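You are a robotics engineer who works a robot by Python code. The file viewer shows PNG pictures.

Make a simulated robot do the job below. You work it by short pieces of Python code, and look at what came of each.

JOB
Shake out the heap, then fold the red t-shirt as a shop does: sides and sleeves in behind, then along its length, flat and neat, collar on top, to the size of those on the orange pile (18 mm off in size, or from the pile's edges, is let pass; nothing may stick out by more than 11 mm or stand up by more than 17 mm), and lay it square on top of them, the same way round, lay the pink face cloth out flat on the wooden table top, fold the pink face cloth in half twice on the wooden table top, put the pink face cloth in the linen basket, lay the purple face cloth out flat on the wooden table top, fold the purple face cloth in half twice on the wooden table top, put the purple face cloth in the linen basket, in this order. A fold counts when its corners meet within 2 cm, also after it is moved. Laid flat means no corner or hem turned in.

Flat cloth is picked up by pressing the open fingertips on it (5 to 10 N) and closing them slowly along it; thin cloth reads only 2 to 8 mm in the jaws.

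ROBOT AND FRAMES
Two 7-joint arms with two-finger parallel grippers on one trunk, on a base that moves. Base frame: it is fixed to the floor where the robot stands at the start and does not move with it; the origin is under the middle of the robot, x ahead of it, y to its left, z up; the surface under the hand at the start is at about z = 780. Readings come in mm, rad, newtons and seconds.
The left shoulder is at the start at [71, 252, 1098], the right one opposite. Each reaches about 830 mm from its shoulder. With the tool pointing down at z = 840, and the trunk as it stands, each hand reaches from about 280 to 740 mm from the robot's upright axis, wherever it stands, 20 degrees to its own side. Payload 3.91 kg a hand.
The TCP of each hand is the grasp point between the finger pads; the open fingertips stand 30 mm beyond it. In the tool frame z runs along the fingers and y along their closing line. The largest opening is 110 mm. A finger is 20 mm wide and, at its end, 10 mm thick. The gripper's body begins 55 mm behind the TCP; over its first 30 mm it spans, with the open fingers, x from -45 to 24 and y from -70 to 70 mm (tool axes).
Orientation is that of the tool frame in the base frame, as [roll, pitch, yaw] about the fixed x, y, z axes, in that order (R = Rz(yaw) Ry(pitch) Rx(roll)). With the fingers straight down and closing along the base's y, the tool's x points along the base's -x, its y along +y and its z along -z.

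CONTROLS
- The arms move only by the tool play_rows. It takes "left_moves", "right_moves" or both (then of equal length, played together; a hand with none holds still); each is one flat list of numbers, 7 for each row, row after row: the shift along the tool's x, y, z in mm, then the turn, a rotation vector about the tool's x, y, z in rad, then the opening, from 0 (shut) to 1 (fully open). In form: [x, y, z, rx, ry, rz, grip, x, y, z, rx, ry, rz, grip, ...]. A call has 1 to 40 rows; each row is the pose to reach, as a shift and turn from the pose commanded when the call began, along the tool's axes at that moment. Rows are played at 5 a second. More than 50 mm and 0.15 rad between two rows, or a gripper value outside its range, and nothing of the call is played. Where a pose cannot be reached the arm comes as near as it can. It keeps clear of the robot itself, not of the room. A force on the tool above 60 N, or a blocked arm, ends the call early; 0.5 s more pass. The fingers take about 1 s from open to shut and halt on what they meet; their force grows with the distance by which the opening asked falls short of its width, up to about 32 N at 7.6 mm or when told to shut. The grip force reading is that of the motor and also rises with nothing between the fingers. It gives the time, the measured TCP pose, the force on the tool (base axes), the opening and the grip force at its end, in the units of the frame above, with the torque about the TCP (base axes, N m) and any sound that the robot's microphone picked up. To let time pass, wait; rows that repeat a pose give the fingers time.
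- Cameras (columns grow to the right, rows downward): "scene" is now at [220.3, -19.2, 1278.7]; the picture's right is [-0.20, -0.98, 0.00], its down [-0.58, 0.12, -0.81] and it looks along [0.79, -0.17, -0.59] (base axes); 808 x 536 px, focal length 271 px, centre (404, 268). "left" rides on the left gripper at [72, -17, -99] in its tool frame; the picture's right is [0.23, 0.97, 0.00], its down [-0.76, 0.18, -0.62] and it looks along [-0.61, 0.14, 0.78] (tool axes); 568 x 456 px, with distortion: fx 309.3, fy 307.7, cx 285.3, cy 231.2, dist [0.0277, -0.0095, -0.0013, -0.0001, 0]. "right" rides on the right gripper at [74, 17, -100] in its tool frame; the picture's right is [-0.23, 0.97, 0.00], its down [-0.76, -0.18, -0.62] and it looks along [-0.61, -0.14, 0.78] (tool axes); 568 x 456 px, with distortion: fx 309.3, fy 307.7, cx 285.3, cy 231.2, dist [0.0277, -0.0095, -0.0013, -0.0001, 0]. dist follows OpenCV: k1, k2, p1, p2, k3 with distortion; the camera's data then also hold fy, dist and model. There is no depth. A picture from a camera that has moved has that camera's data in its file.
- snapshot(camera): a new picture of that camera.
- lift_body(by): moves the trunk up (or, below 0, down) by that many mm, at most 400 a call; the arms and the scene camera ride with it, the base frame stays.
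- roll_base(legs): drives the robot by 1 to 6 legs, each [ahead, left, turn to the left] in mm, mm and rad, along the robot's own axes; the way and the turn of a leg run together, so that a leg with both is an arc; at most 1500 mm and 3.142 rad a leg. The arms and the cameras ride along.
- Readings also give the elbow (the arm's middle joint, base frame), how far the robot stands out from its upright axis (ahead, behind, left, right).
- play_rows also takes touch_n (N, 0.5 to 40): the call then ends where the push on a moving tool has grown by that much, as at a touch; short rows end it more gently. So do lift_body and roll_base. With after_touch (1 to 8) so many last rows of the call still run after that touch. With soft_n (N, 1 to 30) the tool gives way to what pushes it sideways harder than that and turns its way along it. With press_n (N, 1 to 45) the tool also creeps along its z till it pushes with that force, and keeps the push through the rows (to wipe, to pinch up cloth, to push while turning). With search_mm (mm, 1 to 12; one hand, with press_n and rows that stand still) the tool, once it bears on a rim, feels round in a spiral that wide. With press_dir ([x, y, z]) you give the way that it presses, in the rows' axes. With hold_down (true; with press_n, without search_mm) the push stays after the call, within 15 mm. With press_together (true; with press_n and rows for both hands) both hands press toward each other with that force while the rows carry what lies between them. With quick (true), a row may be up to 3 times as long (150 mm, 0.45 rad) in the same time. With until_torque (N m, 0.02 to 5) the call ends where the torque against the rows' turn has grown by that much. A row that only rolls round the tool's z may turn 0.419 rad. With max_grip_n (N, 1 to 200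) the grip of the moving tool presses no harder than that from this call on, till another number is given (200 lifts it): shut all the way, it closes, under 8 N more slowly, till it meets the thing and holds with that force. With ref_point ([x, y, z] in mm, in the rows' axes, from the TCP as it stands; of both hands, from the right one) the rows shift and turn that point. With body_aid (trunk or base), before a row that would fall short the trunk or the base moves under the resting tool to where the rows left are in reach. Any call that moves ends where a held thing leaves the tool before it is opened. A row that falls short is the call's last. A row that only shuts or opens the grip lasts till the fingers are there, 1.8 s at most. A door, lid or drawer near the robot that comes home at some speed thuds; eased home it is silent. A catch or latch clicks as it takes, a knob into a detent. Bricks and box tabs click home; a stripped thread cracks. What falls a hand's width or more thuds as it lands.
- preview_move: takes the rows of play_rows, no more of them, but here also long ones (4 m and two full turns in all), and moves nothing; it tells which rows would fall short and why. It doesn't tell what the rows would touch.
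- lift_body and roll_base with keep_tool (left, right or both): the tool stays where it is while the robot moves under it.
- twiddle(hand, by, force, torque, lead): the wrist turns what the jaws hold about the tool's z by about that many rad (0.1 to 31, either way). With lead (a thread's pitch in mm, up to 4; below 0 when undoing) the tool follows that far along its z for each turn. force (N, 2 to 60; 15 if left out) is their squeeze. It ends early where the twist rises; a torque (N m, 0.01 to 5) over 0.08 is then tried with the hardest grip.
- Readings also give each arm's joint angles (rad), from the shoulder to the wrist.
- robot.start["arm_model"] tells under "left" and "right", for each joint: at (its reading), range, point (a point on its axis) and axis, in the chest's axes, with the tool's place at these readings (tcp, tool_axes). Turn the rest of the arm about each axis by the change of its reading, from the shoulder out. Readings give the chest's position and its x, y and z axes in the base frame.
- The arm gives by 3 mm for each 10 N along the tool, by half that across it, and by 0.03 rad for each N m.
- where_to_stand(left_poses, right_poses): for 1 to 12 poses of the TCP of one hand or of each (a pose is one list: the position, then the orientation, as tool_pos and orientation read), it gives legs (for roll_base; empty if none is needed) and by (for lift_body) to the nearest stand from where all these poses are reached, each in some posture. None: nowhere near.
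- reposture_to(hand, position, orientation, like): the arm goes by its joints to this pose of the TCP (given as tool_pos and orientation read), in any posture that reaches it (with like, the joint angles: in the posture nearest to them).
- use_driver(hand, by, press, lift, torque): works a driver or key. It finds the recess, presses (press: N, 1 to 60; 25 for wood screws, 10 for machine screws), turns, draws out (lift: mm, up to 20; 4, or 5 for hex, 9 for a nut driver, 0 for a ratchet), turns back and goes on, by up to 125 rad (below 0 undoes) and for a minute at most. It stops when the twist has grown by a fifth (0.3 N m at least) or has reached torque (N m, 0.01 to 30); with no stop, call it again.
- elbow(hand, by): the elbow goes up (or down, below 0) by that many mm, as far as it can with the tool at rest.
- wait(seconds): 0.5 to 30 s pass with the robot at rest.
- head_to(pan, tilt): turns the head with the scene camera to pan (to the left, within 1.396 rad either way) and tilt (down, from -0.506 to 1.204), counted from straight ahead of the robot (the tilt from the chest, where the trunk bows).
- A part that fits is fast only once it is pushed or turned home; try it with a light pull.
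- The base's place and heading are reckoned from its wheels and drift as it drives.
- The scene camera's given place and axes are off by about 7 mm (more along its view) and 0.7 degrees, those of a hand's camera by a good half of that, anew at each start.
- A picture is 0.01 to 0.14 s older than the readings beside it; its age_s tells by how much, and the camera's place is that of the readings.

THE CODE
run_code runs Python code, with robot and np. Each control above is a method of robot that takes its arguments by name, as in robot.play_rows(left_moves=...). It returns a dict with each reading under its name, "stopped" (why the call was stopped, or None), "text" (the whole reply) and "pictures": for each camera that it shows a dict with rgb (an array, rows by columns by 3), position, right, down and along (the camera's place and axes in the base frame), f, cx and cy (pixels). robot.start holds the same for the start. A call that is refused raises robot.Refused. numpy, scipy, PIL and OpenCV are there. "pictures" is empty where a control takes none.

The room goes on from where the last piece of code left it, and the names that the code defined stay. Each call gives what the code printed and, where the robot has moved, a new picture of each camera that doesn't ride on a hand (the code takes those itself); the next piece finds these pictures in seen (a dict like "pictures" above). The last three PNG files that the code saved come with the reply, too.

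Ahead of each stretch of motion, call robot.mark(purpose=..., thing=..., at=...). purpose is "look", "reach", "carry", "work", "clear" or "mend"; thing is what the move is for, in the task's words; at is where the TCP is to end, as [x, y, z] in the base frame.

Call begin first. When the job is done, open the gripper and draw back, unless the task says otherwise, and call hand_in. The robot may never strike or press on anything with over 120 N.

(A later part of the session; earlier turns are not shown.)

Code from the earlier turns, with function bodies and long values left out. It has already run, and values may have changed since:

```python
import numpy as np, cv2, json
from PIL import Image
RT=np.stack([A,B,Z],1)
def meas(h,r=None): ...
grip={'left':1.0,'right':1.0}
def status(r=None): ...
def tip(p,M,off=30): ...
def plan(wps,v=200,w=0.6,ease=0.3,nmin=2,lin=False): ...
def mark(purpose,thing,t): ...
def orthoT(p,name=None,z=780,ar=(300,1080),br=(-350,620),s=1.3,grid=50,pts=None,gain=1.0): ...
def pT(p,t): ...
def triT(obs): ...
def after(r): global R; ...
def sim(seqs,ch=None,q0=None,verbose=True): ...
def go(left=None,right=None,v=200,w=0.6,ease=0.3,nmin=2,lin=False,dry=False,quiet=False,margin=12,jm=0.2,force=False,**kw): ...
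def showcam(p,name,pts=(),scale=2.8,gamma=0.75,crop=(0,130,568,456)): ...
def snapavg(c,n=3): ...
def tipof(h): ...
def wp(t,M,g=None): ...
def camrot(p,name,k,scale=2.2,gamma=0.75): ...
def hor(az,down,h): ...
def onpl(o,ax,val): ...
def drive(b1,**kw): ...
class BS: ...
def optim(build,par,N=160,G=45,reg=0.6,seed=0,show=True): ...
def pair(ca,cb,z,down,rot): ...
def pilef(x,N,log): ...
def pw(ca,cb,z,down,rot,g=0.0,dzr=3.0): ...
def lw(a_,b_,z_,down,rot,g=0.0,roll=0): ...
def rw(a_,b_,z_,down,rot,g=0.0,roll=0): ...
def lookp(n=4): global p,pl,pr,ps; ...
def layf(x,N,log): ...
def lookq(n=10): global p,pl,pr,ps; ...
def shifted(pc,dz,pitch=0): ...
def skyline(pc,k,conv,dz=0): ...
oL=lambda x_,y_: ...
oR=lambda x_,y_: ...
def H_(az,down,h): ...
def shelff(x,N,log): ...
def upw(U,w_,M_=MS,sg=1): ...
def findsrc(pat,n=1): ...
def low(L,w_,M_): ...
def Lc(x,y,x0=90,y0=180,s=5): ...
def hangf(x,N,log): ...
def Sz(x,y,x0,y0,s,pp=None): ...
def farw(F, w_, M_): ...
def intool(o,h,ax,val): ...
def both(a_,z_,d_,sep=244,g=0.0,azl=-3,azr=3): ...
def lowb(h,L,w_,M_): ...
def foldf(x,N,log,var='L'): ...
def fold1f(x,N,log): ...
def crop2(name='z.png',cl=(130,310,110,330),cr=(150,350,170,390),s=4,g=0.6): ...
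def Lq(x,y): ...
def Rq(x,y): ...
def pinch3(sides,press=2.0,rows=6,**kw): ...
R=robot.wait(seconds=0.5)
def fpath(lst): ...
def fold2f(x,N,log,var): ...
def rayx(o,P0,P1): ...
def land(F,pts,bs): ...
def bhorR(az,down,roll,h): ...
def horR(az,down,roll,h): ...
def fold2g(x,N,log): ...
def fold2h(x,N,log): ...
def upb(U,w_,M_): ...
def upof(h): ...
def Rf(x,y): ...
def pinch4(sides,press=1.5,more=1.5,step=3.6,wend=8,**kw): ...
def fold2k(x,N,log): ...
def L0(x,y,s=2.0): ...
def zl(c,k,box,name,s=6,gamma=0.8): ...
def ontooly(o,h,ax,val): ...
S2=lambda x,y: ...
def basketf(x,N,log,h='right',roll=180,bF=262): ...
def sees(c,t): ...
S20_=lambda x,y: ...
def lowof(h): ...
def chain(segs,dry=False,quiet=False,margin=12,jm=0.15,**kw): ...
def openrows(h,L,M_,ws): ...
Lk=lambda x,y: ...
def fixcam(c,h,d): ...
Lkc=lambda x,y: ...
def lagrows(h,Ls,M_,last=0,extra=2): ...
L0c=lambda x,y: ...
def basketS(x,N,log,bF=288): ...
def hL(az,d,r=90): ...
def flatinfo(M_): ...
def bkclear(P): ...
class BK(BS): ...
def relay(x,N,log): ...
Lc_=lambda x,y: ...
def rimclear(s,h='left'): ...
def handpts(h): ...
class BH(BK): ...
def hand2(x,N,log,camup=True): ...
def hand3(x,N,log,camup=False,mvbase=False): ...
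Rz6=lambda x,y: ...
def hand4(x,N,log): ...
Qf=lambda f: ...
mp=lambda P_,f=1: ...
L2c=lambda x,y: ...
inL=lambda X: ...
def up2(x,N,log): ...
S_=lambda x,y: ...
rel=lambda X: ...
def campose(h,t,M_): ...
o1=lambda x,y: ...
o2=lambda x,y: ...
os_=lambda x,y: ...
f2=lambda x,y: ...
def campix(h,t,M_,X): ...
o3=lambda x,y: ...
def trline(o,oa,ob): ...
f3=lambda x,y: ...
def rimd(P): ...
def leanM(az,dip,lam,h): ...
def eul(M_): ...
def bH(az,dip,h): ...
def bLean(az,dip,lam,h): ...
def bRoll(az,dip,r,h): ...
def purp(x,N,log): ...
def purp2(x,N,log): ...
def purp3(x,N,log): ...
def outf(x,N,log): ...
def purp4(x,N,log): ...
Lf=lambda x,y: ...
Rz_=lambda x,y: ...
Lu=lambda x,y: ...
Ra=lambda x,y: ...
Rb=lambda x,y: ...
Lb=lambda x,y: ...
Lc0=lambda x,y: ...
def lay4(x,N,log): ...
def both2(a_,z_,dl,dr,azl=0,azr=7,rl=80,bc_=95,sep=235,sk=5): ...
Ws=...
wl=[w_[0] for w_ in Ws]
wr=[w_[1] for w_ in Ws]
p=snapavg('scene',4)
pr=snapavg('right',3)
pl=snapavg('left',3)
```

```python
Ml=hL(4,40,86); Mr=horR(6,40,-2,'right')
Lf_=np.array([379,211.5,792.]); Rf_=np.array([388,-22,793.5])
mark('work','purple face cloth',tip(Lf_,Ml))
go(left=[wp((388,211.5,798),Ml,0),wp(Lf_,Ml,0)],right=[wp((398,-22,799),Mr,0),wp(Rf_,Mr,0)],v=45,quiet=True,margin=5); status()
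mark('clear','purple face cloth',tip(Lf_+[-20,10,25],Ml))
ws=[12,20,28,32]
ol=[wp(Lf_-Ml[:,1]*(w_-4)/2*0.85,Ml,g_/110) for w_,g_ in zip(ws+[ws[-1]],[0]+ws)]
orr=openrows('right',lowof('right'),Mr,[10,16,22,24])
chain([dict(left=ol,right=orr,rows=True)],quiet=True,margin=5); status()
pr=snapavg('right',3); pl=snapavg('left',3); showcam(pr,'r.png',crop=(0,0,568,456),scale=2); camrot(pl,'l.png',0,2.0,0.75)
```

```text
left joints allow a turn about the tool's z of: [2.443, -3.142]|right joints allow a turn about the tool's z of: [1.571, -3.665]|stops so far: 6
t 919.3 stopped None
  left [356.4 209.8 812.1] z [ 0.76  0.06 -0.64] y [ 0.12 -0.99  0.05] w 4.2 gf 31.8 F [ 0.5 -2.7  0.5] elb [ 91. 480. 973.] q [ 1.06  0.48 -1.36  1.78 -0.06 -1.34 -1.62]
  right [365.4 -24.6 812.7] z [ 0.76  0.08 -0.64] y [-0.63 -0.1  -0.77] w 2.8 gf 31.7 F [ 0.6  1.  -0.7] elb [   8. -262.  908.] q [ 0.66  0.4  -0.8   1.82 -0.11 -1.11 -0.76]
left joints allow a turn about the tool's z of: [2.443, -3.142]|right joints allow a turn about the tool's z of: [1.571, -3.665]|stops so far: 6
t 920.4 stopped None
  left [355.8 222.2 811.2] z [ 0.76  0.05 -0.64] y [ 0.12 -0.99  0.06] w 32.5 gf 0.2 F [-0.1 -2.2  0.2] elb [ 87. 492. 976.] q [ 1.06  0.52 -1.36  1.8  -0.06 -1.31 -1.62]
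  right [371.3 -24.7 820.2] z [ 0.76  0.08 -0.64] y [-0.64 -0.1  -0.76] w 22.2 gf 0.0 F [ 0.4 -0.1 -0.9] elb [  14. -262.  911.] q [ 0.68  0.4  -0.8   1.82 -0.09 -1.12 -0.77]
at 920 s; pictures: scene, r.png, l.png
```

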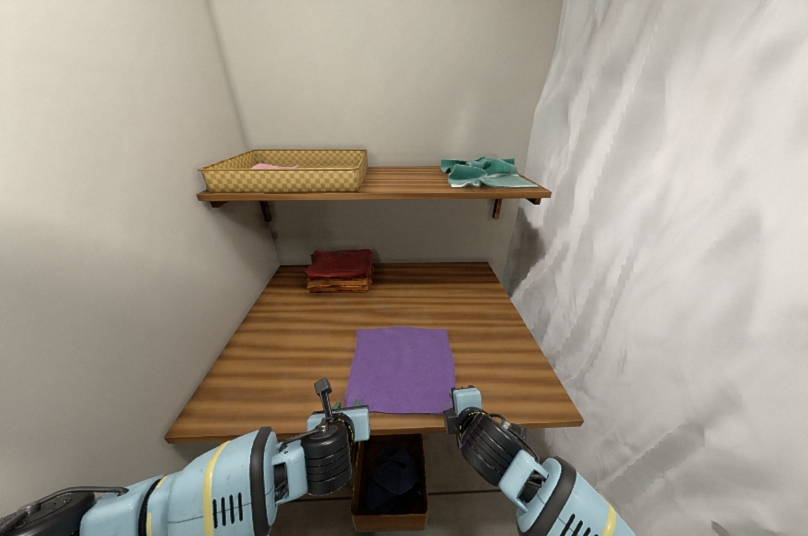

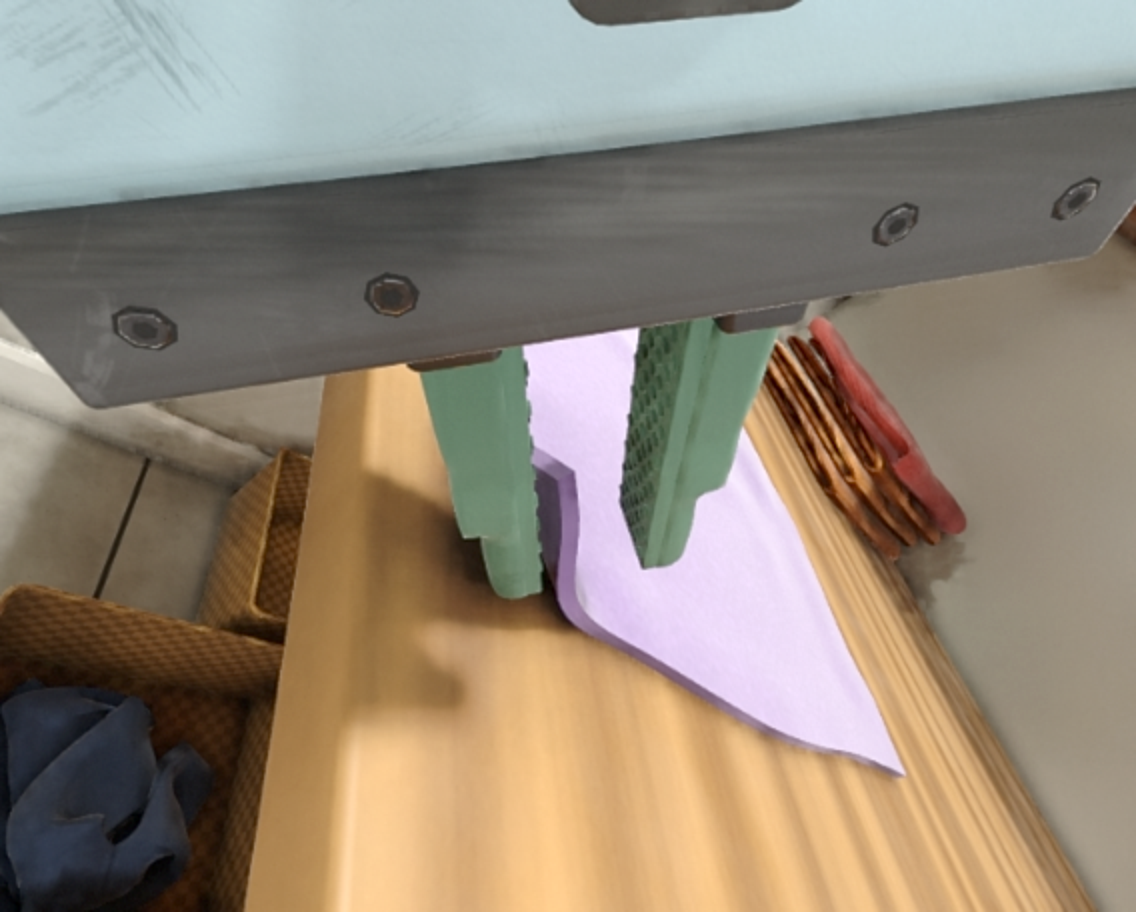

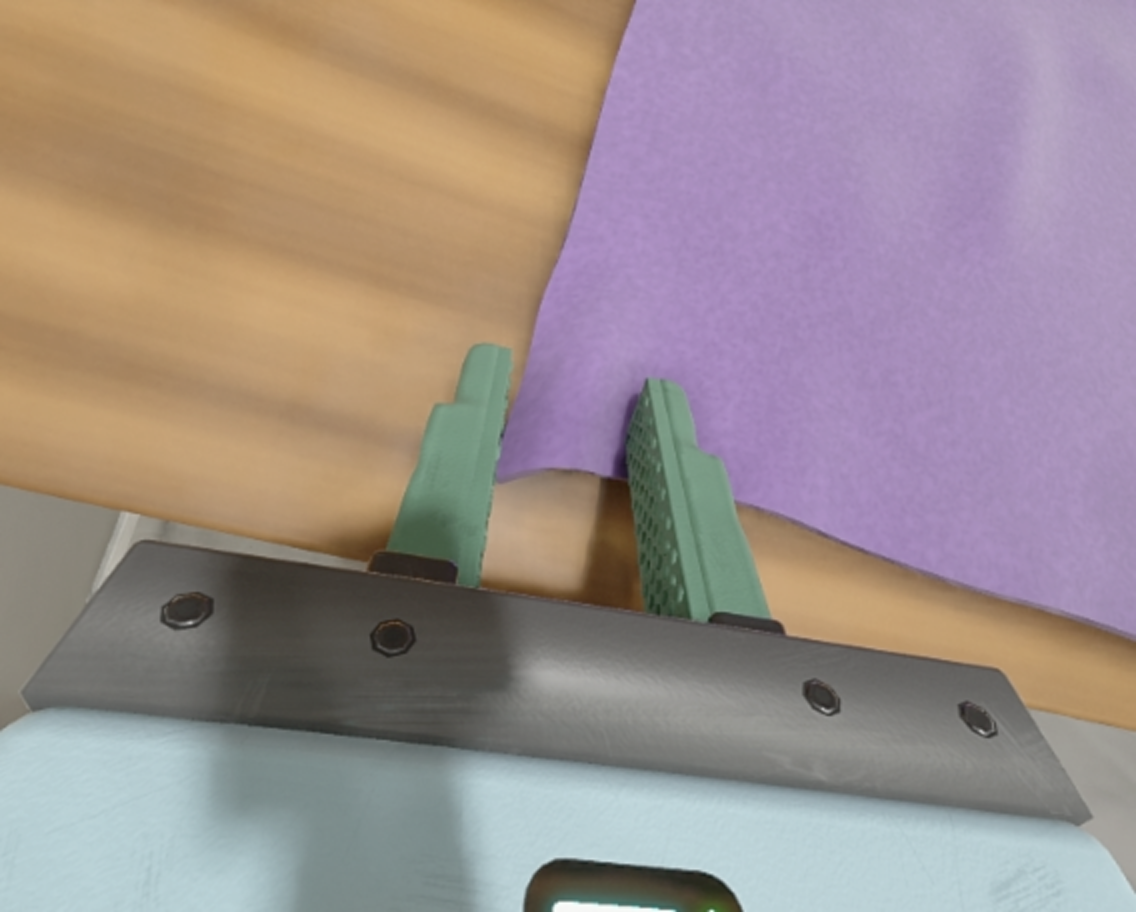

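```python
def fold1p(x,N,log):
    s=BS(N,log=log); o=np.zeros(N); s.j4=0.05; d0=o+95
    def q(): 
        if log: print('    q',s.q['left'][0].round(2),s.q['right'][0].round(2))
    s.move(((o+382,o+222,o+815),bRoll(o+6,o+40,o+78,'left')),((o+362,o-34,o+808),H_(o+6,o+40,'right')),n=1,score=False)
    s.move(((x['pa'],o+228,o+850),H_(x['la'],x['pd'],'left')),((x['pa'],o-22,o+850),H_(x['ra'],x['pd'],'right')),n=6); q()
    s.base((x['ba'],x['bb'],x['hd']),n=2)
    s.move(((o+622,o+236,o+815),H_(x['la'],d0,'left')),((o+630,o-18,o+815),H_(x['ra'],d0,'right')),n=6)
    s.move(((o+630,o+236,o+783),H_(x['la'],d0,'left')),((o+638,o-18,o+783),H_(x['ra'],d0,'right')),n=3); q()
    s.move(((o+572,o+234,o+856),H_(x['la'],x['dm'],'left')),((o+580,o-18,o+856),H_(x['ra'],x['dm'],'right')),n=7); q()
    s.base((x['ba']-x['bk'],x['bb'],x['hd']),n=1)
    s.move(((o+430,o+232,o+830),H_(x['la2'],o+38,'left')),((o+438,o-20,o+830),H_(x['ra2'],o+38,'right')),n=4)
    s.move(((o+380,o+232,o+806),H_(x['la2'],o+28,'left')),((o+390,o-20,o+806),H_(x['ra2'],o+28,'right')),n=2); q()
    s.move(((o+340,o+232,o+822),H_(x['la2'],o+28,'left')),((o+350,o-20,o+822),H_(x['ra2'],o+28,'right')),n=1); q()
    return s
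par=dict(pa=(430,400,470),pd=(55,40,75),la=(0,-10,12),ra=(3,-10,12),ba=(25,-20,70),bb=(100,80,130),hd=(0,-4,4),dm=(62,55,75),bk=(110,100,120),la2=(0,-10,12),ra2=(3,-10,12))
xf=optim(fold1p,par,N=160,G=40,reg=1.0)
```

```text
score 32.0 min 35.2 {'pa': 436.0, 'pd': 50.0, 'la': -4.0, 'ra': 7.0, 'ba': 16.0, 'bb': 100.0, 'hd': 1.0, 'dm': 61.0, 'bk': 110.0, 'la2': 2.0, 'ra2': 3.0}
  move {'lwall': 44} Lelb [ 77. 443. 944.] Relb [  77. -242.  941.] tips [436. 228. 850.] [436. -22. 850.]
    q [ 0.92  0.34 -0.77  1.72  0.2  -1.36 -0.85] [ 0.9   0.33 -0.74  1.73  0.21 -1.35 -0.91]
  base {} Lelb [246. 447. 944.] Relb [ 254. -238.  941.] tips [608. 237. 850.] [611. -13. 850.]
  move {'ljm': 35, 'rjm': 36} Lelb [ 352.  343. 1050.] Relb [ 362. -128. 1053.] tips [622. 236. 815.] [630. -18. 815.]
  move {'ljm': 36, 'rjm': 30} Lelb [ 359.  316. 1068.] Relb [ 369.  -97. 1077.] tips [630. 236. 783.] [638. -18. 783.]
    q [ 1.43 -0.07 -0.73  0.43  0.63 -1.52 -1.31] [ 1.46 -0.09 -0.71  0.35  0.62 -1.49 -1.36]
  move {'ljm': 43, 'rjm': 43} Lelb [257. 448. 953.] Relb [ 268. -239.  951.] tips [572. 234. 856.] [580. -18. 856.]
    q [ 0.96  0.34 -0.76  1.77  0.36 -1.58 -0.86] [ 0.95  0.34 -0.74  1.76  0.36 -1.57 -0.91]
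  base {} Lelb [147. 448. 953.] Relb [ 158. -239.  951.] tips [462. 234. 856.] [470. -18. 856.]
  move {} Lelb [ 71. 467. 913.] Relb [  76. -267.  912.] tips [430. 232. 830.] [438. -20. 830.]
  move {'lwall': 44} Lelb [ 13. 480. 900.] Relb [  15. -280.  898.] tips [380. 232. 806.] [390. -20. 806.]
    q [ 0.52  0.46 -0.96  1.99 -0.57 -1.18 -0.38] [ 0.47  0.47 -0.88  1.99 -0.53 -1.08 -0.46]
  move {'lwall': 34} Lelb [-10. 490. 899.] Relb [  -9. -289.  899.] tips [340. 232. 822.] [350. -20. 822.]
    q [ 0.44  0.5  -0.98  2.13 -0.62 -1.26 -0.39] [ 0.39  0.5  -0.9   2.13 -0.58 -1.16 -0.47]
at 920 s; pictures: none, as the robot has not moved
```

```python
g30=30/110
wl=[wp((377,223,806),hL(4,40,84),g30),wp((380,224,828),hL(4,42,66),g30),wp((436,228,856),hor(-3,50,'left'),g30)]
wr=[wp((366,-30,806),horR(6,40,-2,'right'),0.22),wp((358,-36,828),horR(6,42,-1,'right'),0.25),wp((440,-22,856),hor(6,50,'right'),g30)]
s=go(left=wl,right=wr,v=70,w=0.7,dry=True)
mark('clear','purple face cloth',wl[-1][0])
go(left=wl,right=wr,v=70,w=0.7,quiet=True,margin=10); status()
p=snapavg('scene',6); pr=snapavg('right',3); pl=snapavg('left',3); plc=fixcam(pl,'left',(4.5,0,2.3))
orthoT(p,'o.png',z=783,ar=(280,760),br=(-150,350),s=2.4,grid=50,gain=1.3); showcam(pr,'r.png',crop=(0,0,568,456),scale=2); camrot(pl,'l.png',1,2.2,0.75)
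```

```text
sim left ikerr 0.1 jm 0.58 j6 {'wall': (31, 'elbow'), 'table': (63, 'body')} q [ 0.93  0.33 -0.76  1.73  0.19 -1.39 -0.84] elb [ 79. 441. 945.]
  sim right ikerr 0.3 jm 0.6 j4 {'table': (59, 'body')} q [ 0.91  0.32 -0.73  1.72  0.2  -1.37 -0.91] elb [  80. -238.  941.]
  arm-arm 142
14 rows: every row is in reach
left joints allow a turn about the tool's z of: [3.491, -2.094]|right joints allow a turn about the tool's z of: [1.92, -3.491]|stops so far: 6
t 923.7 stopped None
  left [417.3 229.1 878.9] z [ 0.64 -0.04 -0.77] y [ 0.77 -0.04  0.64] w 28.5 gf 0.0 F [-0.3 -1.5 -0.3] elb [ 81. 443. 947.] q [ 0.93  0.34 -0.77  1.72  0.2  -1.39 -0.83]
  right [421.4 -24.9 879.9] z [ 0.64  0.07 -0.77] y [-0.76 -0.08 -0.64] w 28.2 gf 0.1 F [ 0.4  0.  -0.6] elb [  81. -239.  942.] q [ 0.91  0.32 -0.73  1.72  0.21 -1.37 -0.91]
at 924 s; pictures: scene, o.png, r.png, l.png
```

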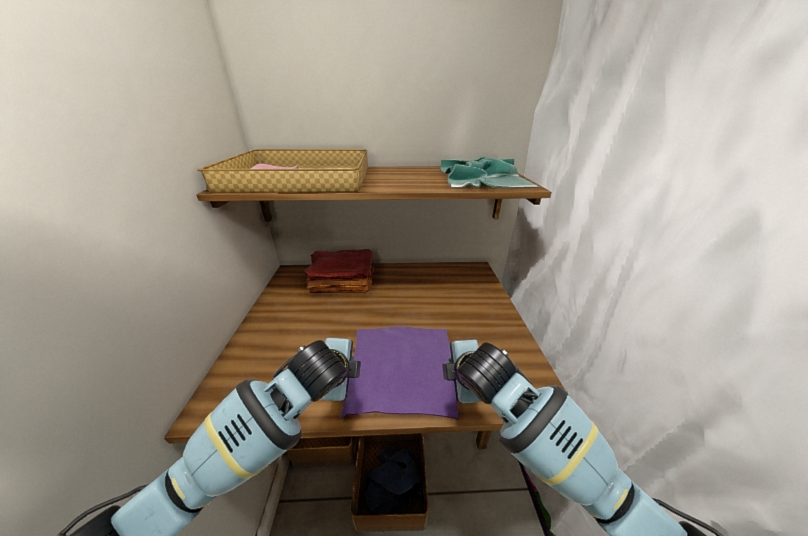

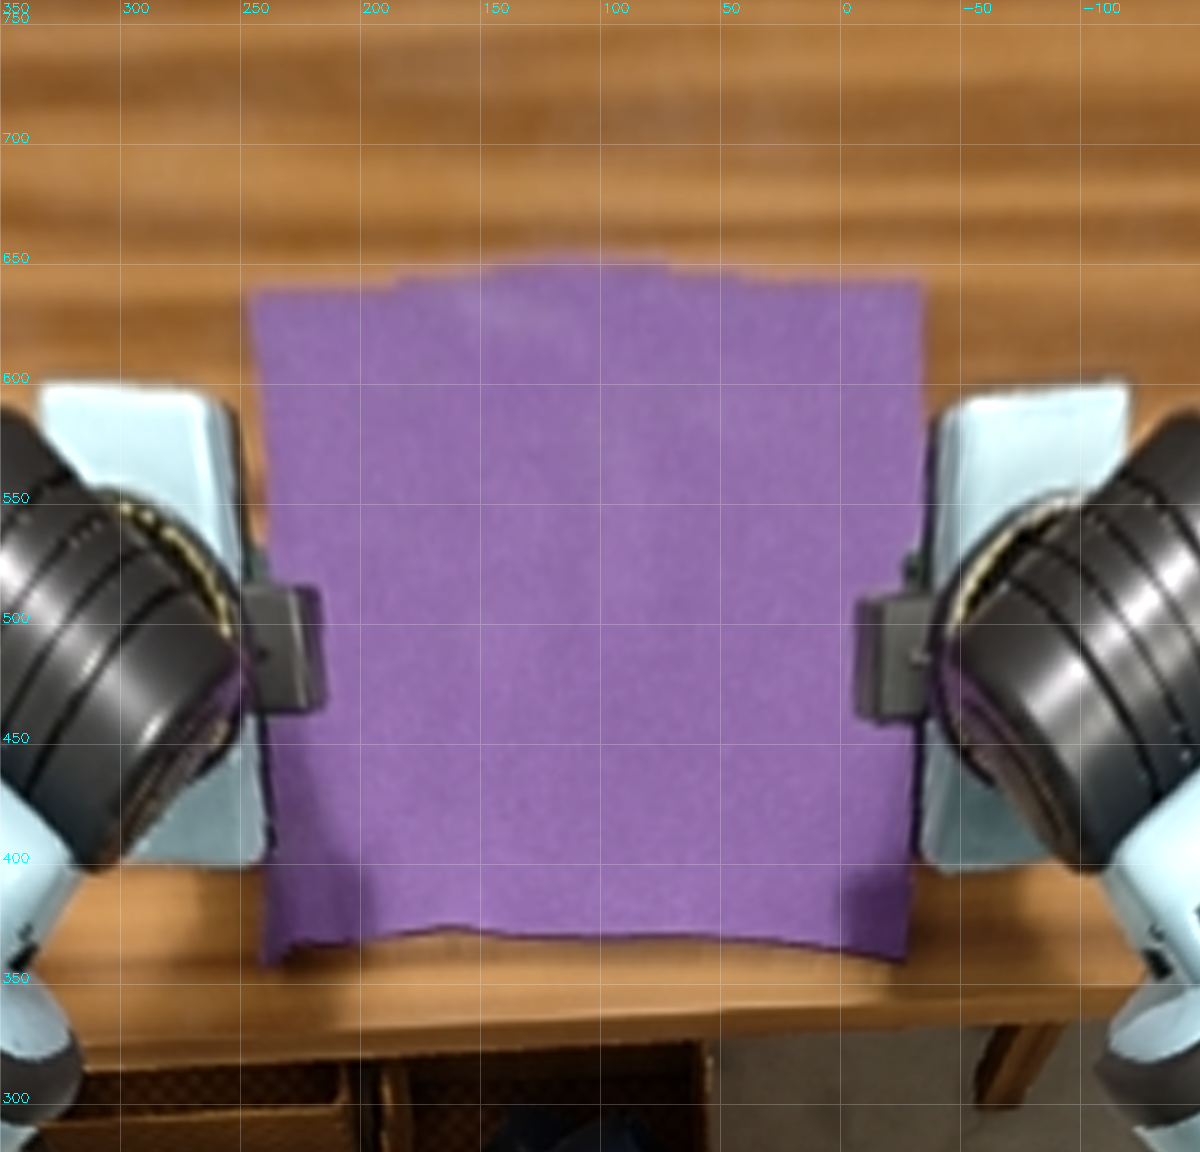

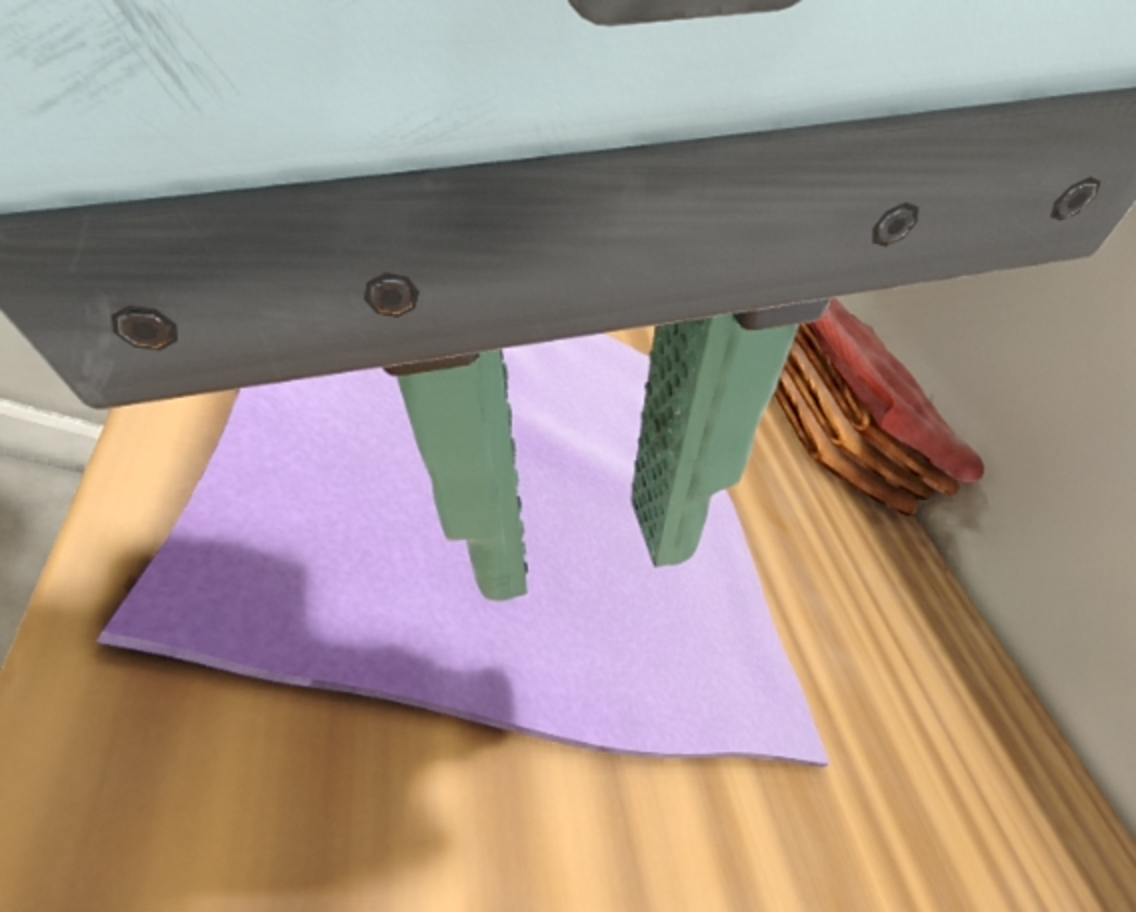

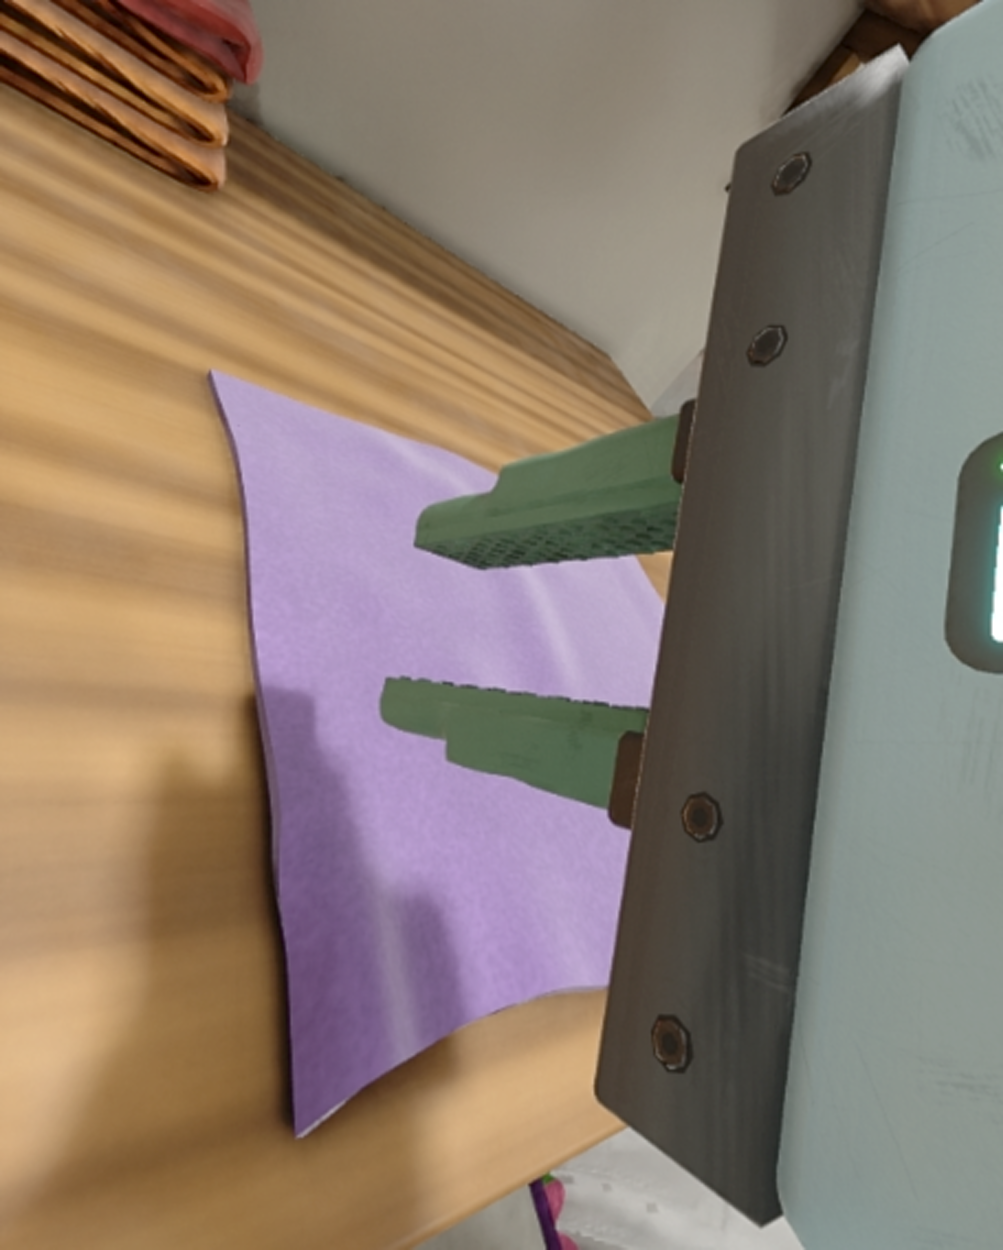

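```python
So=lambda a_,b_:(p,)+tuple(pT(p,(a_,b_,783)))
print('NL',onpl(Lc_(298,1137),2,783),triT([Lc_(298,1137),So(357,240)]))
print('FL',onpl(Lc_(211,371),2,783),triT([Lc_(211,371),So(639,246)]))
print('NR',onpl(Rf(103,637),2,783),triT([Rf(103,637),So(359,-28)]))
print('FR',onpl(Rf(827,764),2,783),triT([Rf(827,764),So(642,-34)]))
a1=orthoT(plc,None,z=783,ar=(320,700),br=(60,300),s=2.6,grid=20); a2=orthoT(pr,None,z=783,ar=(320,700),br=(-80,160),s=2.6,grid=20)
Image.fromarray(np.hstack([a1,a2])).save('o.png'); PFL=dict(p=p,l=plc,r=pr)
```

```text
NL [354.3 240.  783. ] (array([355. , 240.1, 784.7]), [1.1, 1.1])
FL [633.2 244.9 783. ] (array([637.9, 244.9, 782. ]), [1.8, 1.8])
NR [364.3 -27.6 783. ] (array([362.8, -27.6, 779.8]), [2.1, 2.1])
FR [655.5 -34.5 783. ] (array([640.7, -35.5, 787.9]), [3.3, 3.3])
at 924 s; pictures: o.png
```

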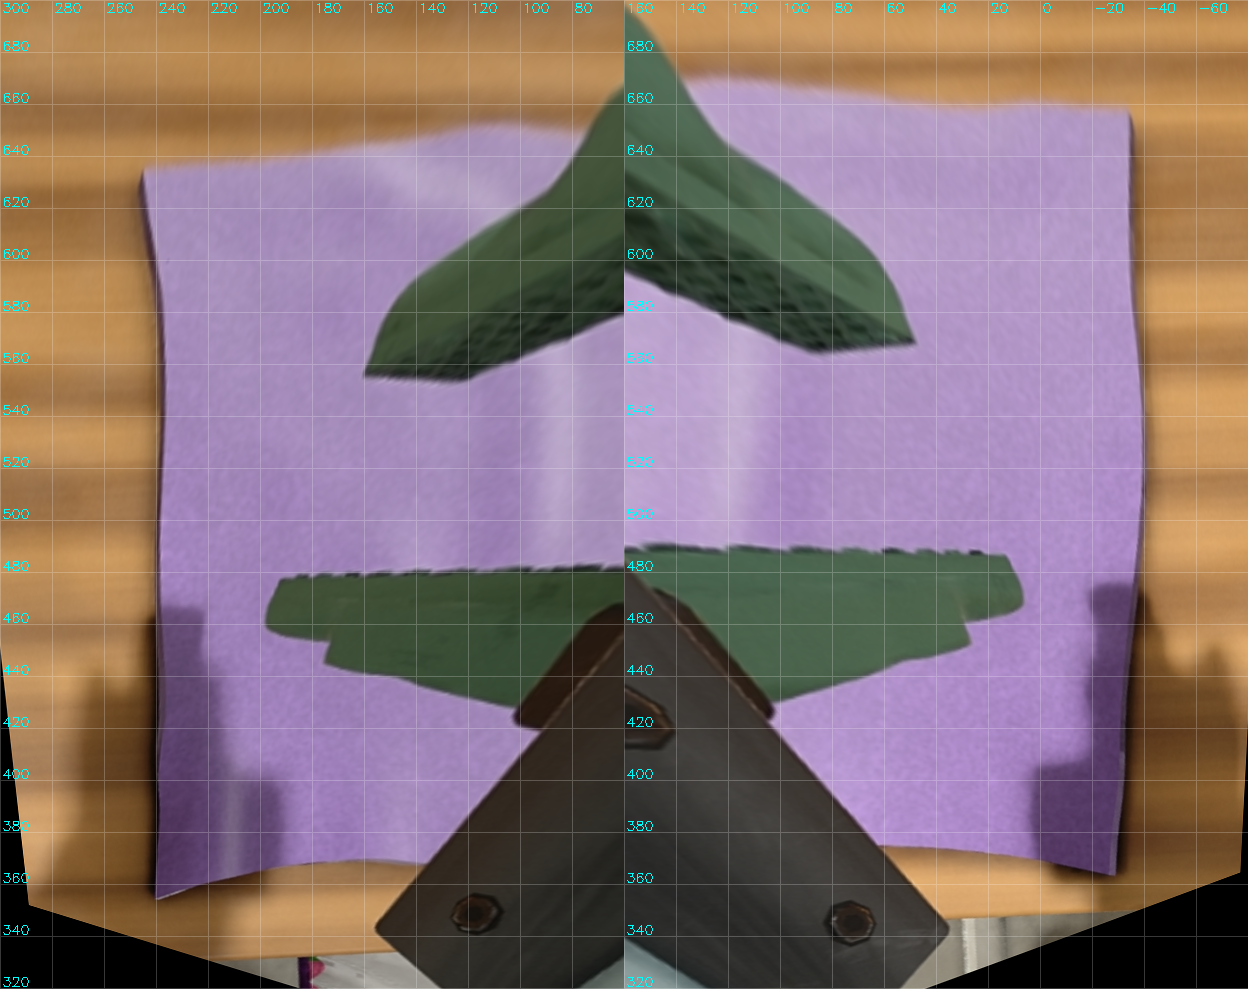

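```python
mark('reach','purple face cloth',(625,232,812))
drive((20,99,0.3))
Ml=hor(-1,95,'left'); Mr=hor(3,95,'right')
wl=[wp((616,232,825),hor(-2,80,'left'),g30),wp((624,231,803),Ml,g30)]; wr=[wp((621,-20,825),hor(4,80,'right'),g30),wp((630,-20,803),Mr,g30)]
s=go(left=wl,right=wr,v=120,w=0.7,dry=True)
s=go(left=wl+[wp((636,231,779),Ml,0)],right=wr+[wp((642,-20,779),Mr,0)],v=120,w=0.7,dry=True)
```

```text
t 925.5 stopped None
  left [594.8 229.9 879.1] z [ 0.64 -0.04 -0.77] y [ 0.77 -0.04  0.64] w 28.5 gf 0.0 F [ 0.3 -1.4  0.2] elb [258. 445. 947.] q [ 0.93  0.34 -0.77  1.73  0.2  -1.39 -0.83]
  right [598.  -24.4 879.3] z [ 0.64  0.07 -0.77] y [-0.76 -0.08 -0.64] w 28.2 gf 0.0 F [ 0.5  0.5 -0.7] elb [ 256. -239.  942.] q [ 0.91  0.32 -0.73  1.72  0.21 -1.37 -0.91]
base [ 23.08 100.33] 0.003 [620.0, 280.0, 420.0, 410.0] chest [  44.12  100.04 1207.7 ] [ 0.94  0.   -0.33] [-458.0, 57.0]
pose [ 23.1 100.3   0.1]
  sim left ikerr 0.2 jm 0.32 j6 {} q [ 1.35  0.02 -0.71  0.72  0.63 -1.67 -1.17] elb [ 356.  341. 1043.]
  sim right ikerr 0.0 jm 0.32 j6 {} q [ 1.37 -0.02 -0.67  0.65  0.59 -1.65 -1.22] elb [ 361. -126. 1049.]
  arm-arm 142
8 rows: every row is in reach
  sim left ikerr 0.1 jm 0.21 j4 {'table': (75, 'body')} q [ 1.43 -0.07 -0.71  0.41  0.62 -1.5  -1.26] elb [ 366.  311. 1068.]
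  sim right ikerr 1.5 jm 0.0 j4 {'table': (75, 'body')} q [ 1.51 -0.14 -0.69  0.2   0.61 -1.42 -1.35] elb [ 373.  -85. 1094.]
  arm-arm 142
9 rows: every row is in reach
at 926 s; pictures: scene
```

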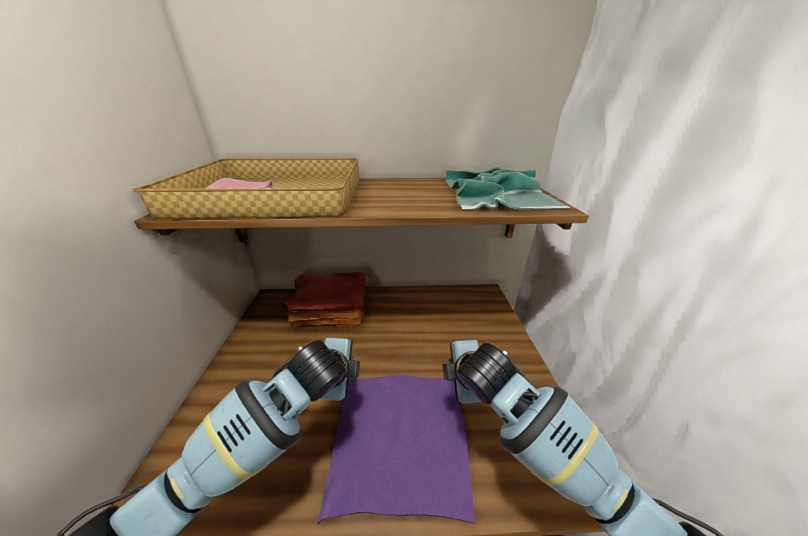

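```python
p=snapavg('scene',4); pr=snapavg('right',3); pl=snapavg('left',3); plc=fixcam(pl,'left',(4.5,0,2.3))
a1=orthoT(plc,None,z=783,ar=(540,720),br=(140,290),s=4,grid=10); a2=orthoT(pr,None,z=783,ar=(540,720),br=(-80,70),s=4,grid=10)
Image.fromarray(np.hstack([a1,a2])).save('o.png'); orthoT(p,'o2.png',z=783,ar=(280,760),br=(-150,350),s=2.4,grid=50,gain=1.3)
```

```text
at 926 s; pictures: o.png, o2.png
```

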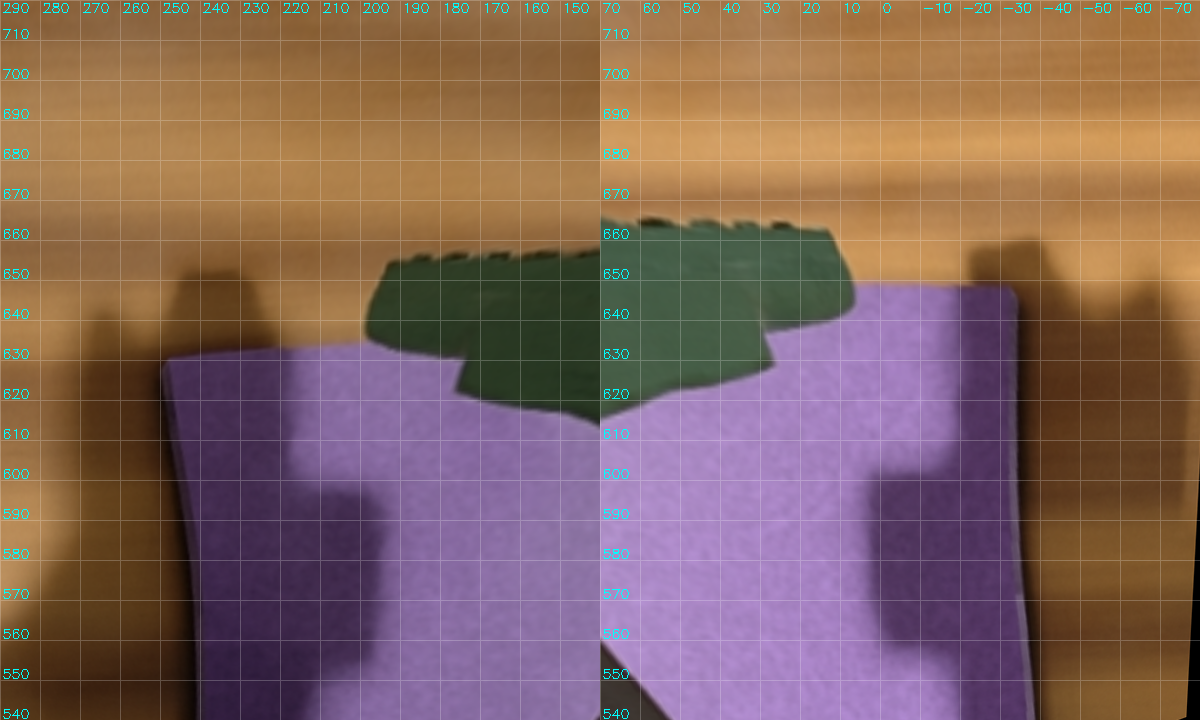

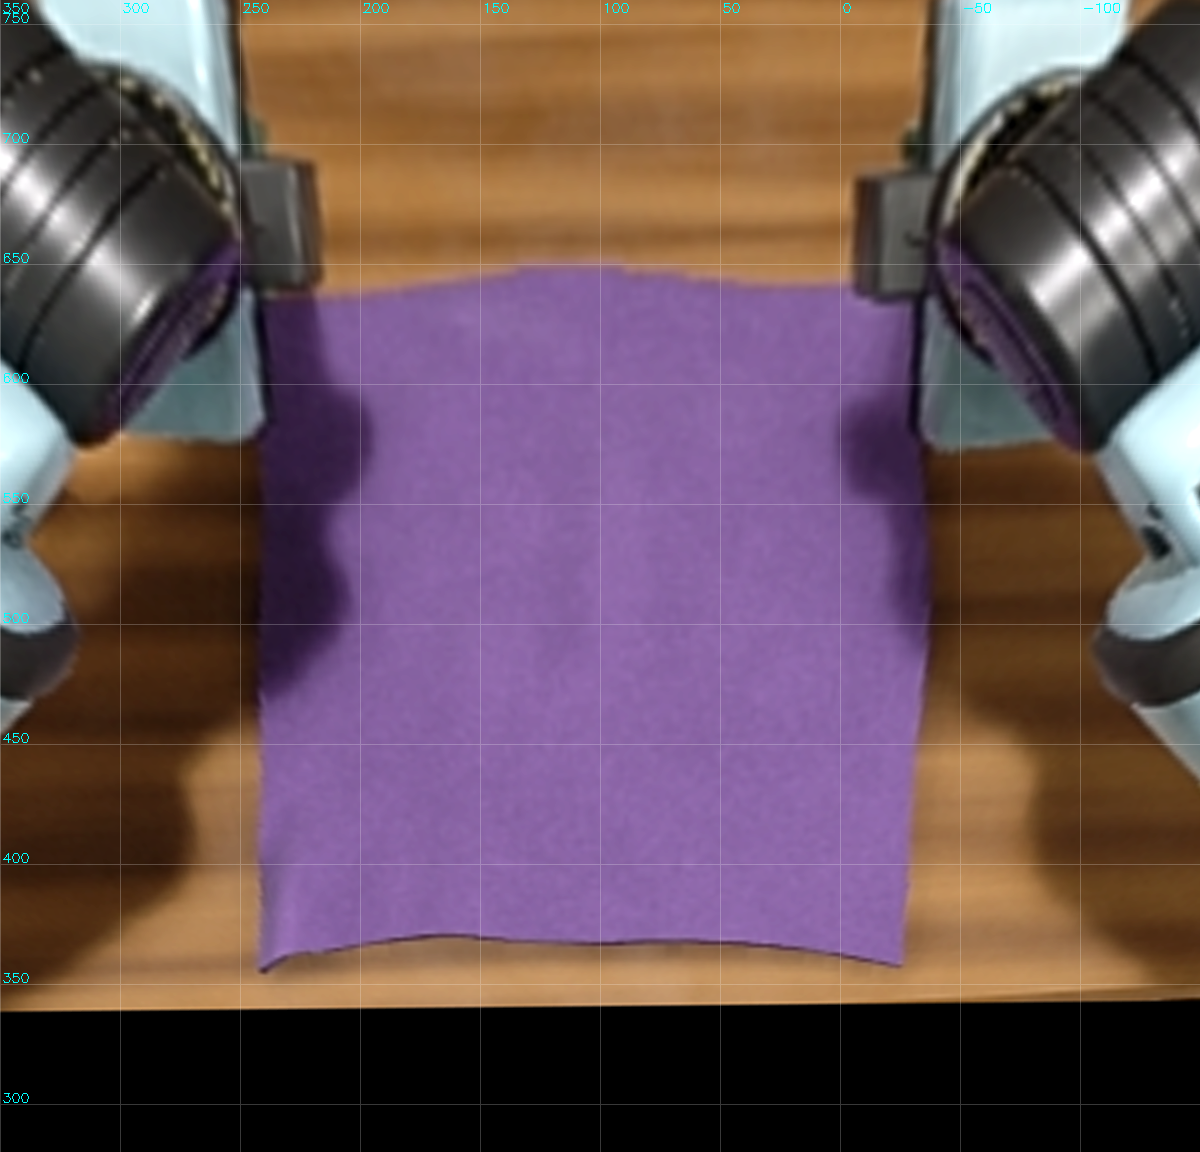

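```python
for dip in (92,93.5,95):
  for lam in (0,6,10):
    M_=leanM(1,dip,-lam,'right') if leanM(1,dip,-lam,'right')[1,2]>=0 else leanM(1,dip,lam,'right')
    s=plan({'right':[wp((621,-20,825),hor(4,80,'right'),g30),wp((645,-20,780),M_,0)]},120,0.7); w_,qs,jw=sim(s,verbose=False); print(dip,lam,M_[:,2].round(2),qs['right'].round(2))
```

```text
92 0 [-0.03 -0.   -1.  ] [ 1.39 -0.06 -0.67  0.49  0.56 -1.5  -1.23]
92 6 [-0.04  0.1  -0.99] [ 1.36 -0.02 -0.62  0.55  0.62 -1.5  -1.26]
92 10 [-0.04  0.17 -0.98] [ 1.34  0.01 -0.58  0.58  0.67 -1.49 -1.29]
93.5 0 [-0.06 -0.   -1.  ] [ 1.46 -0.11 -0.67  0.33  0.57 -1.45 -1.28]
93.5 6 [-0.06  0.1  -0.99] [ 1.4  -0.04 -0.62  0.45  0.63 -1.48 -1.3 ]
93.5 10 [-0.06  0.17 -0.98] [ 1.38 -0.02 -0.58  0.48  0.67 -1.48 -1.32]
95 0 [-0.09 -0.   -1.  ] [ 1.53 -0.16 -0.66  0.14  0.59 -1.4  -1.33]
95 6 [-0.09  0.1  -0.99] [ 1.51 -0.12 -0.61  0.18  0.65 -1.39 -1.38]
95 10 [-0.09  0.17 -0.98] [ 1.45 -0.06 -0.58  0.32  0.68 -1.44 -1.37]
at 926 s; pictures: none, as the robot has not moved
```

```python
Ml=hor(2,94.5,'left'); Mr=leanM(0,93.5,2,'right'); Mr=Mr if Mr[1,2]>0 else leanM(0,93.5,-2,'right')
wl=[wp((615,232,822),hor(0,80,'left'),g30),wp((620.5,233,798),Ml,g30)]; wr=[wp((624,-20,822),hor(2,80,'right'),g30),wp((635,-19,798),Mr,g30)]
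mark('reach','purple face cloth',wl[-1][0])
go(left=wl,right=wr,v=120,w=0.7,jm=0.1)
pr=snapavg('right',3); pl=snapavg('left',3); plc=fixcam(pl,'left',(4.5,0,2.3))
def ftips(h):
    p_,M_=meas(h); w_=R[h+'_grip_width']; return [p_+30*M_[:,2]+sy*w_/2*M_[:,1]+sx*10*M_[:,0] for sy in (-1,1) for sx in (-1,1)]
a1=orthoT(plc,None,z=783,ar=(570,690),br=(180,280),s=6,grid=10,pts=ftips('left'),gain=1.3); a2=orthoT(pr,None,z=783,ar=(570,690),br=(-70,30),s=6,grid=10,pts=ftips('right'))
Image.fromarray(np.hstack([a1,a2])).save('o.png'); print(np.array(ftips('left')).round(1),np.array(ftips('right')).round(1))
```

```text
sim left ikerr 0.1 jm 0.32 j6 {} q [ 1.32  0.03 -0.69  0.76  0.61 -1.67 -1.11] elb [ 351.  346. 1034.]
  sim right ikerr 0.2 jm 0.35 j6 {} q [ 1.35 -0.01 -0.64  0.66  0.58 -1.61 -1.18] elb [ 359. -129. 1044.]
  arm-arm 146
left joints allow a turn about the tool's z of: [1.92, -4.363]|right joints allow a turn about the tool's z of: [4.538, -1.92]|stops so far: 6
t 928.2 stopped None
  left [621.5 233.1 827. ] z [-0.08 -0.   -1.  ] y [ 1.    0.04 -0.08] w 28.5 gf 0.1 F [-0.4 -0.4  0. ] elb [ 349.  347. 1031.] q [ 1.31  0.04 -0.69  0.78  0.6  -1.67 -1.1 ]
  right [636.6 -20.  828.8] z [-0.06  0.03 -1.  ] y [-1.   -0.    0.06] w 28.2 gf 0.0 F [0.9 0.4 0. ] elb [ 358. -130. 1044.] q [ 1.35 -0.01 -0.64  0.67  0.58 -1.61 -1.18]
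[[605.4 222.4 798.2]
 [604.6 242.4 798.2]
 [633.8 223.5 796. ]
 [633.  243.5 796. ]] [[648.9  -9.1 798.4]
 [648.9 -29.1 797.7]
 [620.8  -9.1 800. ]
 [620.8 -29.1 799.4]]
at 928 s; pictures: scene, o.png
```

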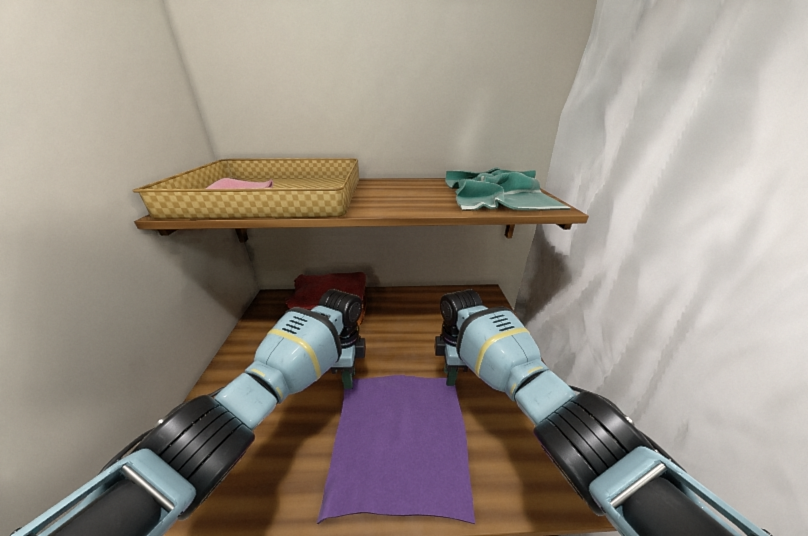

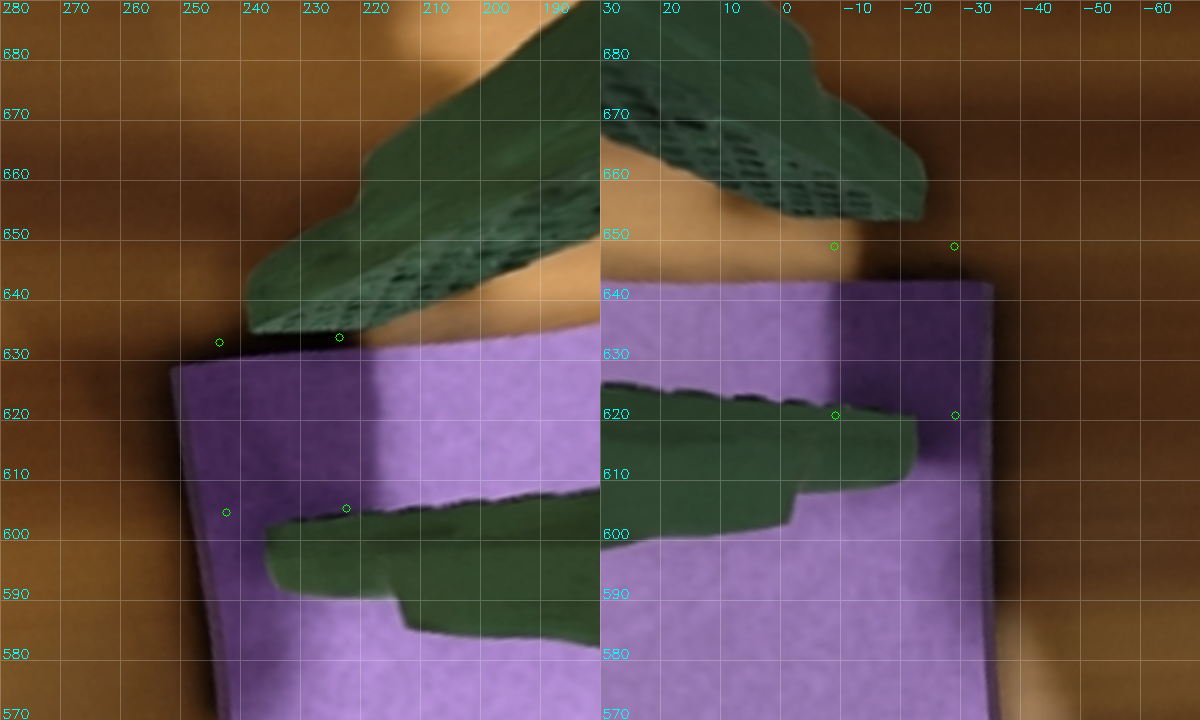

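```python
mark('work','purple face cloth',tip((620.5,235,783),Ml))
grip['left']=R['left_grip_width']/110; grip['right']=R['right_grip_width']/110
go(left=[wp((620.5,235,789),Ml,None)],right=[wp((630,-21,792),Mr,None)],v=40,quiet=True,jm=0.05)
def touch2(h,t,M_,n=3.0):
    go(**{h:[wp(t,M_,None)]},v=25,ease=0.01,touch_n=n,quiet=True,margin=0,jm=0.05); print(h,'touch at',tipof(h),'F',(RT.T@np.array(R[h+'_wrist_force'])).round(1),R['stopped'] is not None,R[h+'_grip_width'])
touch2('right',(630,-21,776),Mr); touch2('left',(620.5,235,774),Ml)
pr=snapavg('right',3); pl=snapavg('left',3); plc=fixcam(pl,'left',(4.5,0,2.3))
a1=orthoT(plc,None,z=783,ar=(570,690),br=(180,280),s=6,grid=10,pts=ftips('left'),gain=1.5); a2=orthoT(pr,None,z=785,ar=(570,690),br=(-70,30),s=6,grid=10,pts=ftips('right'),gain=1.3)
Image.fromarray(np.hstack([a1,a2])).save('o.png')
```

```text
left joints allow a turn about the tool's z of: [1.92, -4.363]|right joints allow a turn about the tool's z of: [4.538, -1.92]|stops so far: 6
right joints allow a turn about the tool's z of: [4.538, -1.92]|stops so far: 6|stopped in row 4 (right hand): the force on the tool changed by as much as was asked; the commanded pose now lies on the row's line, as far along as the tool got
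right touch at [629.51 -20.69 786.37] F [1.2 0.2 2. ] True 28.0
left joints allow a turn about the tool's z of: [1.92, -4.363]|stops so far: 6|stopped in row 3 (left hand): the force on the tool changed by as much as was asked; the commanded pose now lies on the row's line, as far along as the tool got
left touch at [619.19 235.64 785.09] F [-0.2 -0.1  1.7] True 28.5
at 932 s; pictures: scene, o.png
```

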